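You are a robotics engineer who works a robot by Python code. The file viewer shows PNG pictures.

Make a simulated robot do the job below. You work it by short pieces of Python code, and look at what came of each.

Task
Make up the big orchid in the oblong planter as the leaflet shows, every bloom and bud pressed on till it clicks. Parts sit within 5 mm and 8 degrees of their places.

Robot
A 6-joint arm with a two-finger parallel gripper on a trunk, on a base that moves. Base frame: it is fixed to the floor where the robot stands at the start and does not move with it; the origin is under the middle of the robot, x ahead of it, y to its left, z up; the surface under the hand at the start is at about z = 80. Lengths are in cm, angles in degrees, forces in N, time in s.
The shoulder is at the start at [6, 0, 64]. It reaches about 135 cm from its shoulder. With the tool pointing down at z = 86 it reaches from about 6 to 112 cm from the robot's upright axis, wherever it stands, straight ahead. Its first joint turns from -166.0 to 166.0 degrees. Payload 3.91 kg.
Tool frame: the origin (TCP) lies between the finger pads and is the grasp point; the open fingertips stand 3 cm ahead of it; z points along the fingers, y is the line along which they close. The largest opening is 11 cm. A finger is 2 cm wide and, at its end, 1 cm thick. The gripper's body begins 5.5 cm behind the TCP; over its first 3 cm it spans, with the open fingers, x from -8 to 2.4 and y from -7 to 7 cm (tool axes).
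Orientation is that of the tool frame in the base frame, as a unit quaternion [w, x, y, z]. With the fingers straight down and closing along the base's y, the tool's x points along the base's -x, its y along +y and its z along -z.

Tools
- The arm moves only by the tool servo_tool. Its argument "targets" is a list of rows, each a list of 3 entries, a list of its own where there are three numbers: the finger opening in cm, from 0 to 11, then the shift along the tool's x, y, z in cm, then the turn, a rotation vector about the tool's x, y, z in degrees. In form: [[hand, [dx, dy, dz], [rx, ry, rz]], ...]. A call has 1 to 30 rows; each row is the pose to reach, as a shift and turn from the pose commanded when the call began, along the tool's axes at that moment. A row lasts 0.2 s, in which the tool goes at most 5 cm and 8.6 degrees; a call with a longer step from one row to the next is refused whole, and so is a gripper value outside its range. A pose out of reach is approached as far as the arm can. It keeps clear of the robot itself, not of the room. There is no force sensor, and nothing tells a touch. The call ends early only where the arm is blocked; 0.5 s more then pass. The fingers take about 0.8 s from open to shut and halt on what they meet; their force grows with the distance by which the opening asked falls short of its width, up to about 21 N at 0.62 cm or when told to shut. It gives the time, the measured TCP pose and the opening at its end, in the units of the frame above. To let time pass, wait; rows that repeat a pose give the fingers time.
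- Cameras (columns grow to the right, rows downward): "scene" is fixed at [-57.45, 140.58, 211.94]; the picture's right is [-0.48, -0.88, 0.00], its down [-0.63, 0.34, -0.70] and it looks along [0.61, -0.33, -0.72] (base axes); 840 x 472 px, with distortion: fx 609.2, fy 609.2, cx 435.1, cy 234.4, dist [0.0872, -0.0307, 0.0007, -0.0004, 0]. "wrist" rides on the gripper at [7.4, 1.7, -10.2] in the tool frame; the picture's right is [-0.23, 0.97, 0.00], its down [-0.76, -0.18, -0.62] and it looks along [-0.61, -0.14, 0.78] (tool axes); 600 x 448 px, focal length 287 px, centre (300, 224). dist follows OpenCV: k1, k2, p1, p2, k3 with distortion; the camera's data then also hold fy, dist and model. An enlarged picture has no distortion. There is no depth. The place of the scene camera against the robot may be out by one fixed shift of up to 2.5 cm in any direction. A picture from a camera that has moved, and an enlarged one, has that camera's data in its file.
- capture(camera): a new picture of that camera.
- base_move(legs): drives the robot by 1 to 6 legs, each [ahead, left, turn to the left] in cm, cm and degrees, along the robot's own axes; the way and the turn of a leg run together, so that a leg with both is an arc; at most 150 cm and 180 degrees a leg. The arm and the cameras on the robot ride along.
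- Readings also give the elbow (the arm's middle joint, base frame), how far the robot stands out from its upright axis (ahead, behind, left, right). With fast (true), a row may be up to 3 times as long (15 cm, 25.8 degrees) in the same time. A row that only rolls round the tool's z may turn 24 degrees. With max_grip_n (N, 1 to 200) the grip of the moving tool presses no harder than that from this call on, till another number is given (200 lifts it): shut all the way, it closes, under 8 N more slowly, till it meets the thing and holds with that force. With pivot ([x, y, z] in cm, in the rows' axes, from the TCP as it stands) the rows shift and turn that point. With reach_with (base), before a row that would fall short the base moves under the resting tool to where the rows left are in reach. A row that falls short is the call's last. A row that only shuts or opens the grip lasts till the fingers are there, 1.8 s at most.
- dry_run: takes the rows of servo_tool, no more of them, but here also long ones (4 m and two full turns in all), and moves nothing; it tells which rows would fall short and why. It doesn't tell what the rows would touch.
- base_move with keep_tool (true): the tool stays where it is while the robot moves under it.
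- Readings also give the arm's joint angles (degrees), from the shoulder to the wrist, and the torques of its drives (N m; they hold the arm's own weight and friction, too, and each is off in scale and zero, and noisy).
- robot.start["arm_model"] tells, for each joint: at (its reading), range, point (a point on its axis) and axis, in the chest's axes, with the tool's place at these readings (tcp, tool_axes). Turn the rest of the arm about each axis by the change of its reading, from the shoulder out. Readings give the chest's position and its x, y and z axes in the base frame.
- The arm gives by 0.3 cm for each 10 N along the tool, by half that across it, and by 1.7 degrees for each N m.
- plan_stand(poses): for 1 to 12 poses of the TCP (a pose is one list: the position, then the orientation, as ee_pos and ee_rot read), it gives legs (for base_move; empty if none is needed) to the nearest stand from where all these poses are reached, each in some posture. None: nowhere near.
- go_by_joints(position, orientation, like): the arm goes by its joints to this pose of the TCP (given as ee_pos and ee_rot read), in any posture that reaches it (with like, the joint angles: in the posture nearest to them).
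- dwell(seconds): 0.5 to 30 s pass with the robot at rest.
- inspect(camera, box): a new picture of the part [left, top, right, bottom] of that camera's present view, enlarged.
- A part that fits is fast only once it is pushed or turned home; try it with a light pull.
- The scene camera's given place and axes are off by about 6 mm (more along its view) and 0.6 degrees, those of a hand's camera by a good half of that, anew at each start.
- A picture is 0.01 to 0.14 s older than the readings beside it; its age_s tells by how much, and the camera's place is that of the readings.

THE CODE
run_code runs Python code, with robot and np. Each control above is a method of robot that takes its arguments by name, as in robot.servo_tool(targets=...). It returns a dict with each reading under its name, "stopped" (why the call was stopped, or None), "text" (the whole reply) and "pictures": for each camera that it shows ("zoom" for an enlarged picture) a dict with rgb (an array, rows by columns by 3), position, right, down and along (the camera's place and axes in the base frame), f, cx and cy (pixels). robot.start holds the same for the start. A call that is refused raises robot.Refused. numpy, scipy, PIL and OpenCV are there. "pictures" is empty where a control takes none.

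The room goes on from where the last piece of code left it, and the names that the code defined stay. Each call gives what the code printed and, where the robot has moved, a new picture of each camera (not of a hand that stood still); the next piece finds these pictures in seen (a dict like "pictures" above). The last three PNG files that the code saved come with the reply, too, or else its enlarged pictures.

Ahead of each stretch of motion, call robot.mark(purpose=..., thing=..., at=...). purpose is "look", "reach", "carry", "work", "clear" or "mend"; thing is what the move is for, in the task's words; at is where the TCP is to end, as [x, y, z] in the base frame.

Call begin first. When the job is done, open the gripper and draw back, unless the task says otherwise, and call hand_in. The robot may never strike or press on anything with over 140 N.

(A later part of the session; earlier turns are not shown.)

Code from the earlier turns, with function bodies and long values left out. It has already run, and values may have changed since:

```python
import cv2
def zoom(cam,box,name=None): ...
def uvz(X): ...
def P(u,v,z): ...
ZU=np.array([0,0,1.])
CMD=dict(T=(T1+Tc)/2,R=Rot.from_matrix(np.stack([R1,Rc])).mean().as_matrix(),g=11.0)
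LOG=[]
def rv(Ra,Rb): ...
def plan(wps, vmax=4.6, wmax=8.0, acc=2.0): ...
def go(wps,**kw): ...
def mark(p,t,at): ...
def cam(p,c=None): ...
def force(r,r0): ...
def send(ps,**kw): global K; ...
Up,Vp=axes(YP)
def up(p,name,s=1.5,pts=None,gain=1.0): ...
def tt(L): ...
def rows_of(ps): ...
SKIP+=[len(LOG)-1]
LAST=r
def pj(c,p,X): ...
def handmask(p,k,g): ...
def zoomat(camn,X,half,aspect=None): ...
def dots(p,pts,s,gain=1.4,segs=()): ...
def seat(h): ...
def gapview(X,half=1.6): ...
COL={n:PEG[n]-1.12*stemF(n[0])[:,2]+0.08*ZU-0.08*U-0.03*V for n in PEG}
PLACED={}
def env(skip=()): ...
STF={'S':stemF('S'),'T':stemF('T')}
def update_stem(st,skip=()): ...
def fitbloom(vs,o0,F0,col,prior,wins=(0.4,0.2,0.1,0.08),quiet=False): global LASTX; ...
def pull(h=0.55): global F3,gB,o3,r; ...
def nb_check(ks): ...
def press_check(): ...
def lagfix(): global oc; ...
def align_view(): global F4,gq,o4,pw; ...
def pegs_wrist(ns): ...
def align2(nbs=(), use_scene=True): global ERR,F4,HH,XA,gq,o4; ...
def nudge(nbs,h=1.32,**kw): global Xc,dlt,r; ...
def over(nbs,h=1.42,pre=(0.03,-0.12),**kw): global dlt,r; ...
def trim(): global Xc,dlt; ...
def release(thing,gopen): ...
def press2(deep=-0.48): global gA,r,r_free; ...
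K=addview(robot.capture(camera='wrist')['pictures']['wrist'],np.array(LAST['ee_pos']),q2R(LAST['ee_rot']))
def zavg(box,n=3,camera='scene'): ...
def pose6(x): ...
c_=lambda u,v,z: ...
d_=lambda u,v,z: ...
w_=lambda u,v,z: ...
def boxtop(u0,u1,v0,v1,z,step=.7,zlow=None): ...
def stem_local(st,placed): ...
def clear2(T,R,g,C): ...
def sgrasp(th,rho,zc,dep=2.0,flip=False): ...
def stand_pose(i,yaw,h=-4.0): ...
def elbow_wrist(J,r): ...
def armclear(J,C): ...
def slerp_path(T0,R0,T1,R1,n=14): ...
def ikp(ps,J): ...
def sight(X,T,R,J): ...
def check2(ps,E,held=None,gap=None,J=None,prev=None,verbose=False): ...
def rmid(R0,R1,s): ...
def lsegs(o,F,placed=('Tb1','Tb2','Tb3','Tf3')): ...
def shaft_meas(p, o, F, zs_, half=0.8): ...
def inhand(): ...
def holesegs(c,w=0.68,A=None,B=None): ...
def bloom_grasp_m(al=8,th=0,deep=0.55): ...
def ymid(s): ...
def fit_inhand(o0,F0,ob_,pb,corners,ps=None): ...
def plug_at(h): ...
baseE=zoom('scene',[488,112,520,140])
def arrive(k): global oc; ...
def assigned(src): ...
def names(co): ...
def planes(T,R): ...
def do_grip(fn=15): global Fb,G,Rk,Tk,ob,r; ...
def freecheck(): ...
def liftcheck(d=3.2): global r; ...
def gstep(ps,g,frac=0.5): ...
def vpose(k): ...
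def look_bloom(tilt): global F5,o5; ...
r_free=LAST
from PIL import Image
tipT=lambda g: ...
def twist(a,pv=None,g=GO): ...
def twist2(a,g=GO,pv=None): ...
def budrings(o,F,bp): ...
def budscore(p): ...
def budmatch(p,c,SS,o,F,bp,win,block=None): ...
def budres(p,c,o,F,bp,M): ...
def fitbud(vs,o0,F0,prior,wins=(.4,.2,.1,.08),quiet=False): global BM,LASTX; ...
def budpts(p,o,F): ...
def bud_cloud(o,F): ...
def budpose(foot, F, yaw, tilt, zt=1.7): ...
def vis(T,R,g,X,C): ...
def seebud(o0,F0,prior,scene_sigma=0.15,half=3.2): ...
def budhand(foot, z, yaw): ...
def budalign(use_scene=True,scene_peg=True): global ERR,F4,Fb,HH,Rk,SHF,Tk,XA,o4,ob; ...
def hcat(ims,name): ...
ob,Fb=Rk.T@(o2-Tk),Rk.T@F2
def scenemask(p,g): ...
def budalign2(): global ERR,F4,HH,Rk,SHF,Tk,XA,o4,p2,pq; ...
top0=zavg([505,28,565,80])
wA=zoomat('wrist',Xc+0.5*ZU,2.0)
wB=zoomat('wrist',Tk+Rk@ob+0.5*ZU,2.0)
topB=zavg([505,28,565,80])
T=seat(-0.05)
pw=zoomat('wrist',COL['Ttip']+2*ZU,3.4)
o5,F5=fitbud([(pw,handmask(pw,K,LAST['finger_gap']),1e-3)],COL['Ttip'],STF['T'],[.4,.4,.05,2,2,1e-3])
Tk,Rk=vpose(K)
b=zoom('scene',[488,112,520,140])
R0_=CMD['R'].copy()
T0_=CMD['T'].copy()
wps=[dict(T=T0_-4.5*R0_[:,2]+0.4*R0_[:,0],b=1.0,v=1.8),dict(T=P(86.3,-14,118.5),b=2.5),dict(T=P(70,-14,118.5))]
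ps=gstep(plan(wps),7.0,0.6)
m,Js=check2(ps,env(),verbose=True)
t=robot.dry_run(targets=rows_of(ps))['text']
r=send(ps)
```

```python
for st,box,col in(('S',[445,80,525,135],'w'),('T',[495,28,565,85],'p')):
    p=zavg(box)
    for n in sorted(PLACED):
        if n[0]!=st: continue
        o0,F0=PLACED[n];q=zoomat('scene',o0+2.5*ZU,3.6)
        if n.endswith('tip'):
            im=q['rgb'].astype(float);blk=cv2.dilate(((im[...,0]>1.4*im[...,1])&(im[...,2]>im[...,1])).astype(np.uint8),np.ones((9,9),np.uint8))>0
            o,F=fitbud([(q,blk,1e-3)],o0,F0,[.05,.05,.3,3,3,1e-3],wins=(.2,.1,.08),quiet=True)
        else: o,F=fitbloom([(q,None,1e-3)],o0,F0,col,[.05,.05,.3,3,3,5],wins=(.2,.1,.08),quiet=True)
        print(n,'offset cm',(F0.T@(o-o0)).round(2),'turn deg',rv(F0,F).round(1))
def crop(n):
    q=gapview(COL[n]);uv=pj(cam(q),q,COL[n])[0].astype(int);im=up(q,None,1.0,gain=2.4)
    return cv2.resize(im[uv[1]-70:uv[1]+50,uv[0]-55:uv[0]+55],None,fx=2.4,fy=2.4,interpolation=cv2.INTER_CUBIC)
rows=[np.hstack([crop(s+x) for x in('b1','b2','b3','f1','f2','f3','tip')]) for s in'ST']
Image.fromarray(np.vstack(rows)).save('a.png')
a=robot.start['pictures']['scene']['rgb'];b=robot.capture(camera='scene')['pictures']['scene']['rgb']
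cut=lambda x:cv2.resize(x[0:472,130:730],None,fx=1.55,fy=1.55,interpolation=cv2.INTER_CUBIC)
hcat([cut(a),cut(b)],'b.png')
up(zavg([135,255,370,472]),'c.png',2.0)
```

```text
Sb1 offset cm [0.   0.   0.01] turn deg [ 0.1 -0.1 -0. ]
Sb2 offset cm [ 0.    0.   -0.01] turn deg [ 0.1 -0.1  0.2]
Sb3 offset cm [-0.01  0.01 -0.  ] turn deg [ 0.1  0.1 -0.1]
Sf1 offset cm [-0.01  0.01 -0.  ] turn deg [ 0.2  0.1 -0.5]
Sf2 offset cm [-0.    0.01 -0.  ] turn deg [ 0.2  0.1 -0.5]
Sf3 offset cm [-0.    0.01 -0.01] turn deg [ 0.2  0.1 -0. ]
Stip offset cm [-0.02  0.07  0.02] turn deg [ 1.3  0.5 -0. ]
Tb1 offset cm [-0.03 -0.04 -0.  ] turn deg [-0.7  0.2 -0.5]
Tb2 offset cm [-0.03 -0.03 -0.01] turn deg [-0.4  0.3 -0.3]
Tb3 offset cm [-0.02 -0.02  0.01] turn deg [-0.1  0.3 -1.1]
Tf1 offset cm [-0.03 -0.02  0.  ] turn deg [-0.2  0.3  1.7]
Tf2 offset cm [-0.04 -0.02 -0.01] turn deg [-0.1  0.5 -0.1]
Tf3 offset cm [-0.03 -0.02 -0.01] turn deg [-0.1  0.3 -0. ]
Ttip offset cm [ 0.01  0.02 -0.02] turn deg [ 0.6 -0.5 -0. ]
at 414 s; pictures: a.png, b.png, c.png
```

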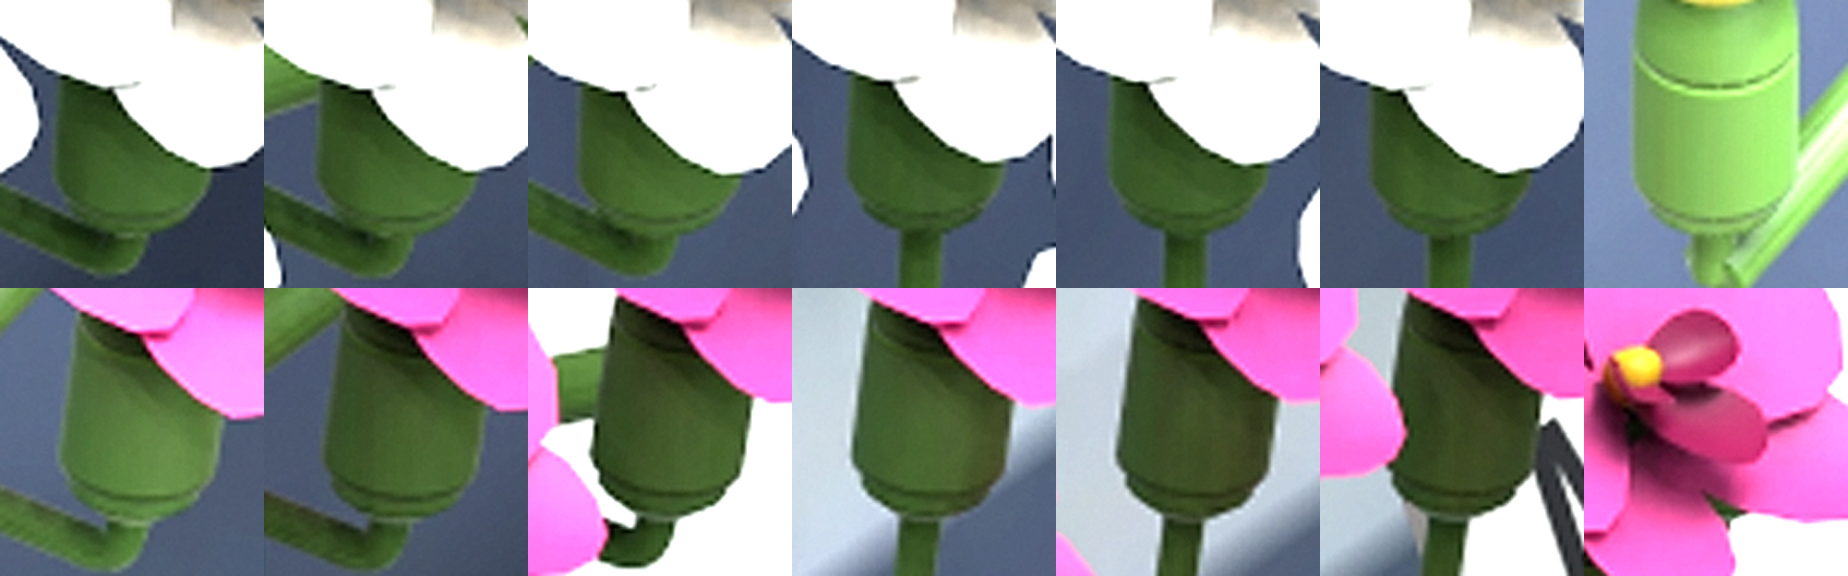

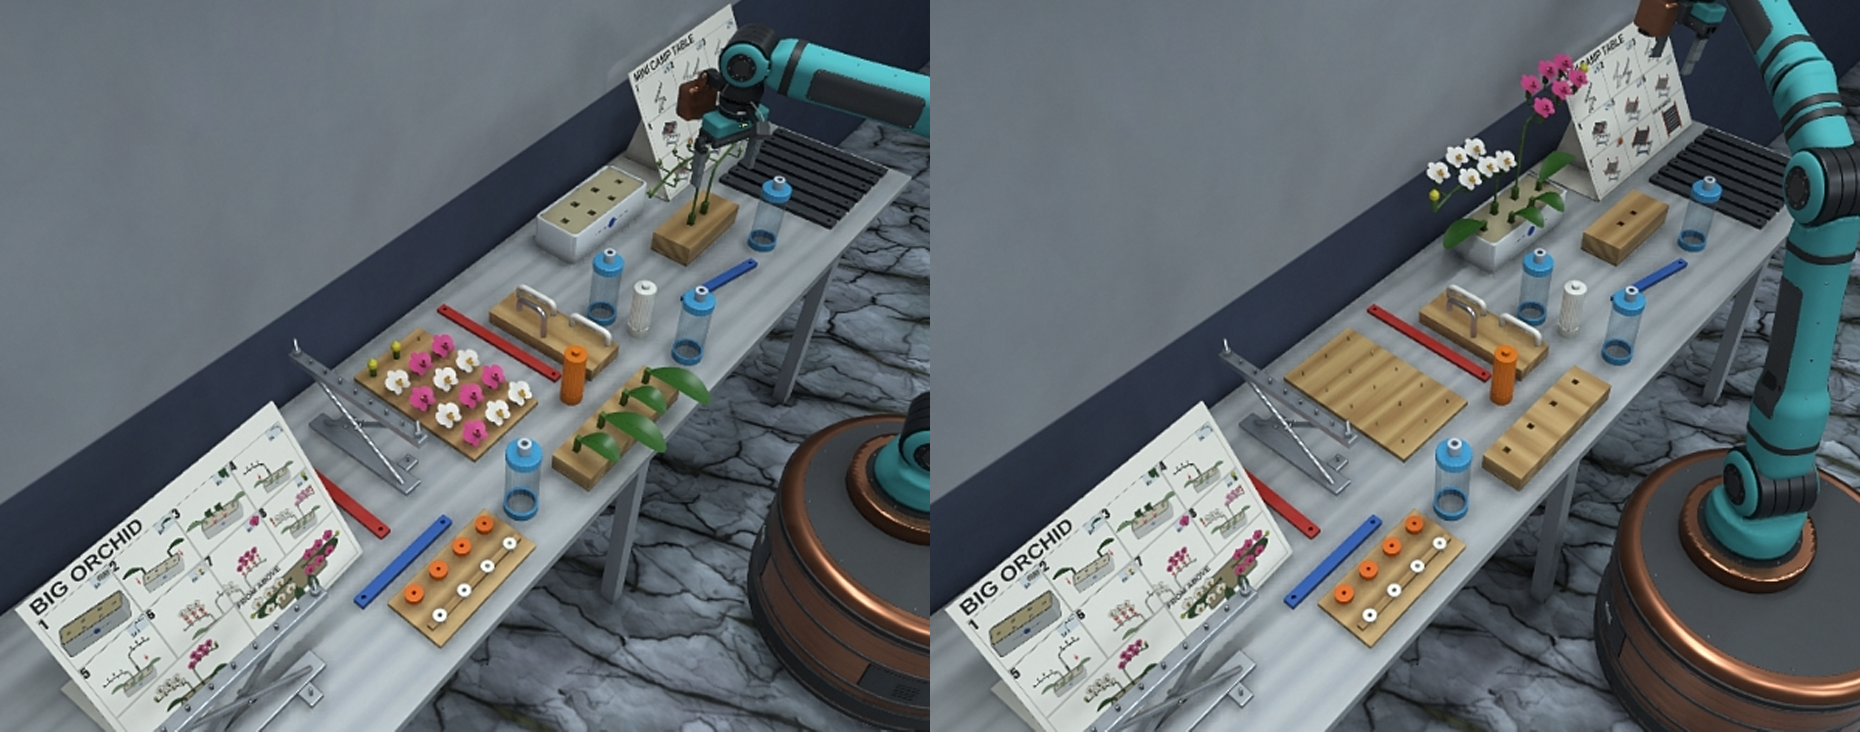

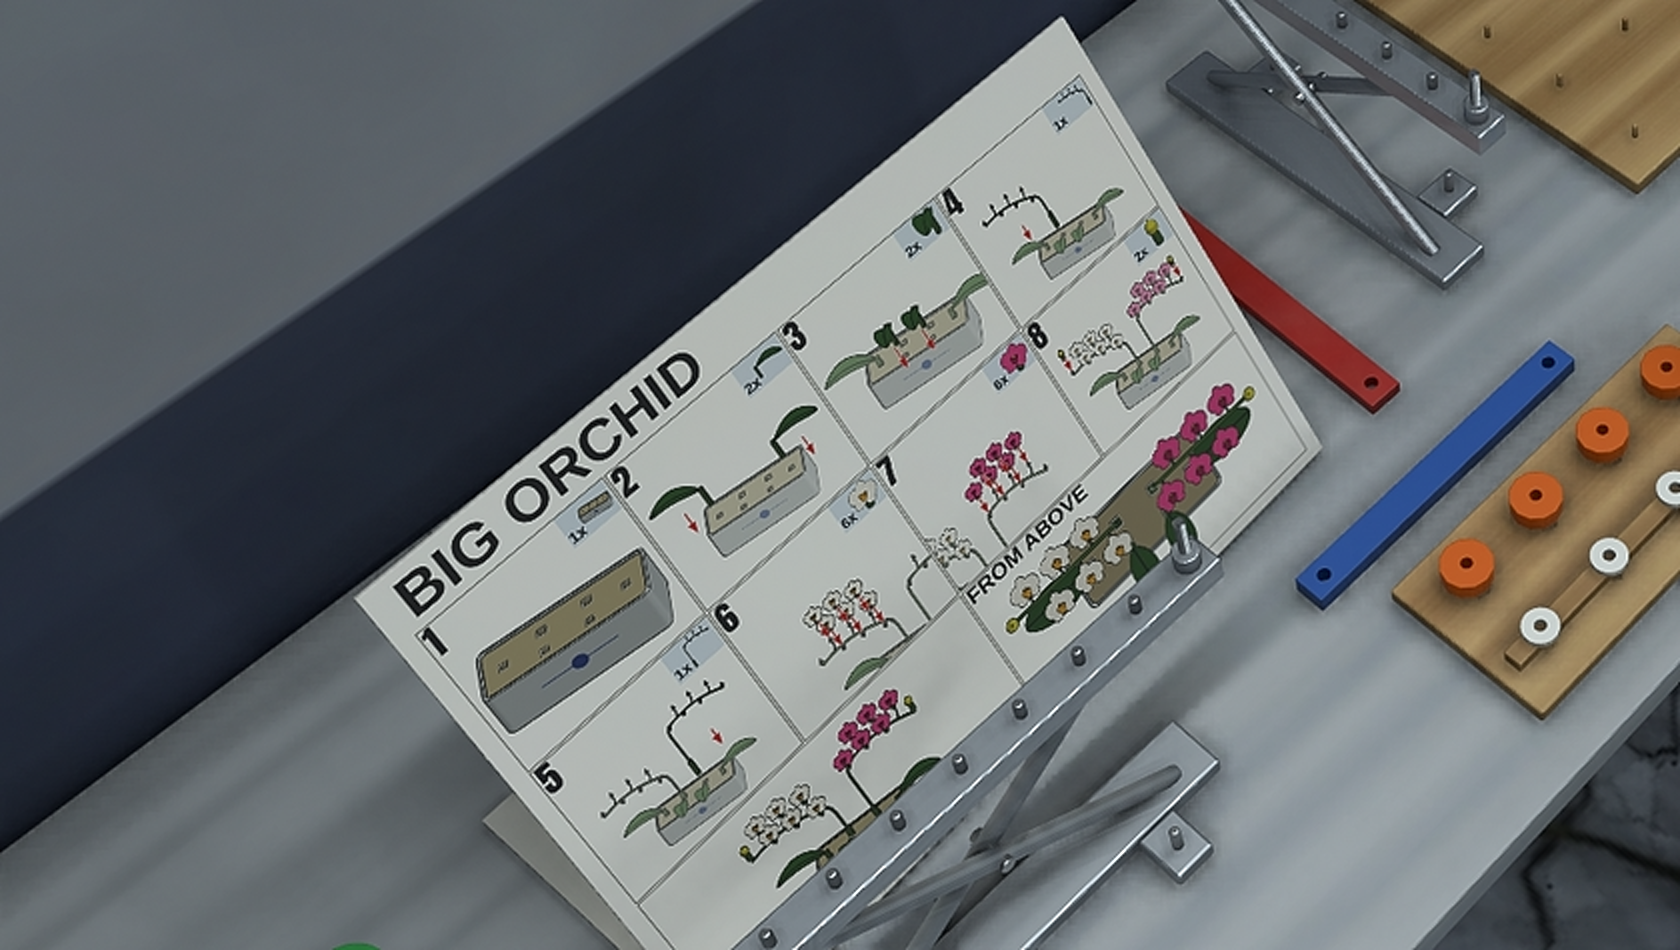

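Request:
hand_in()

```text
Handed in.
```

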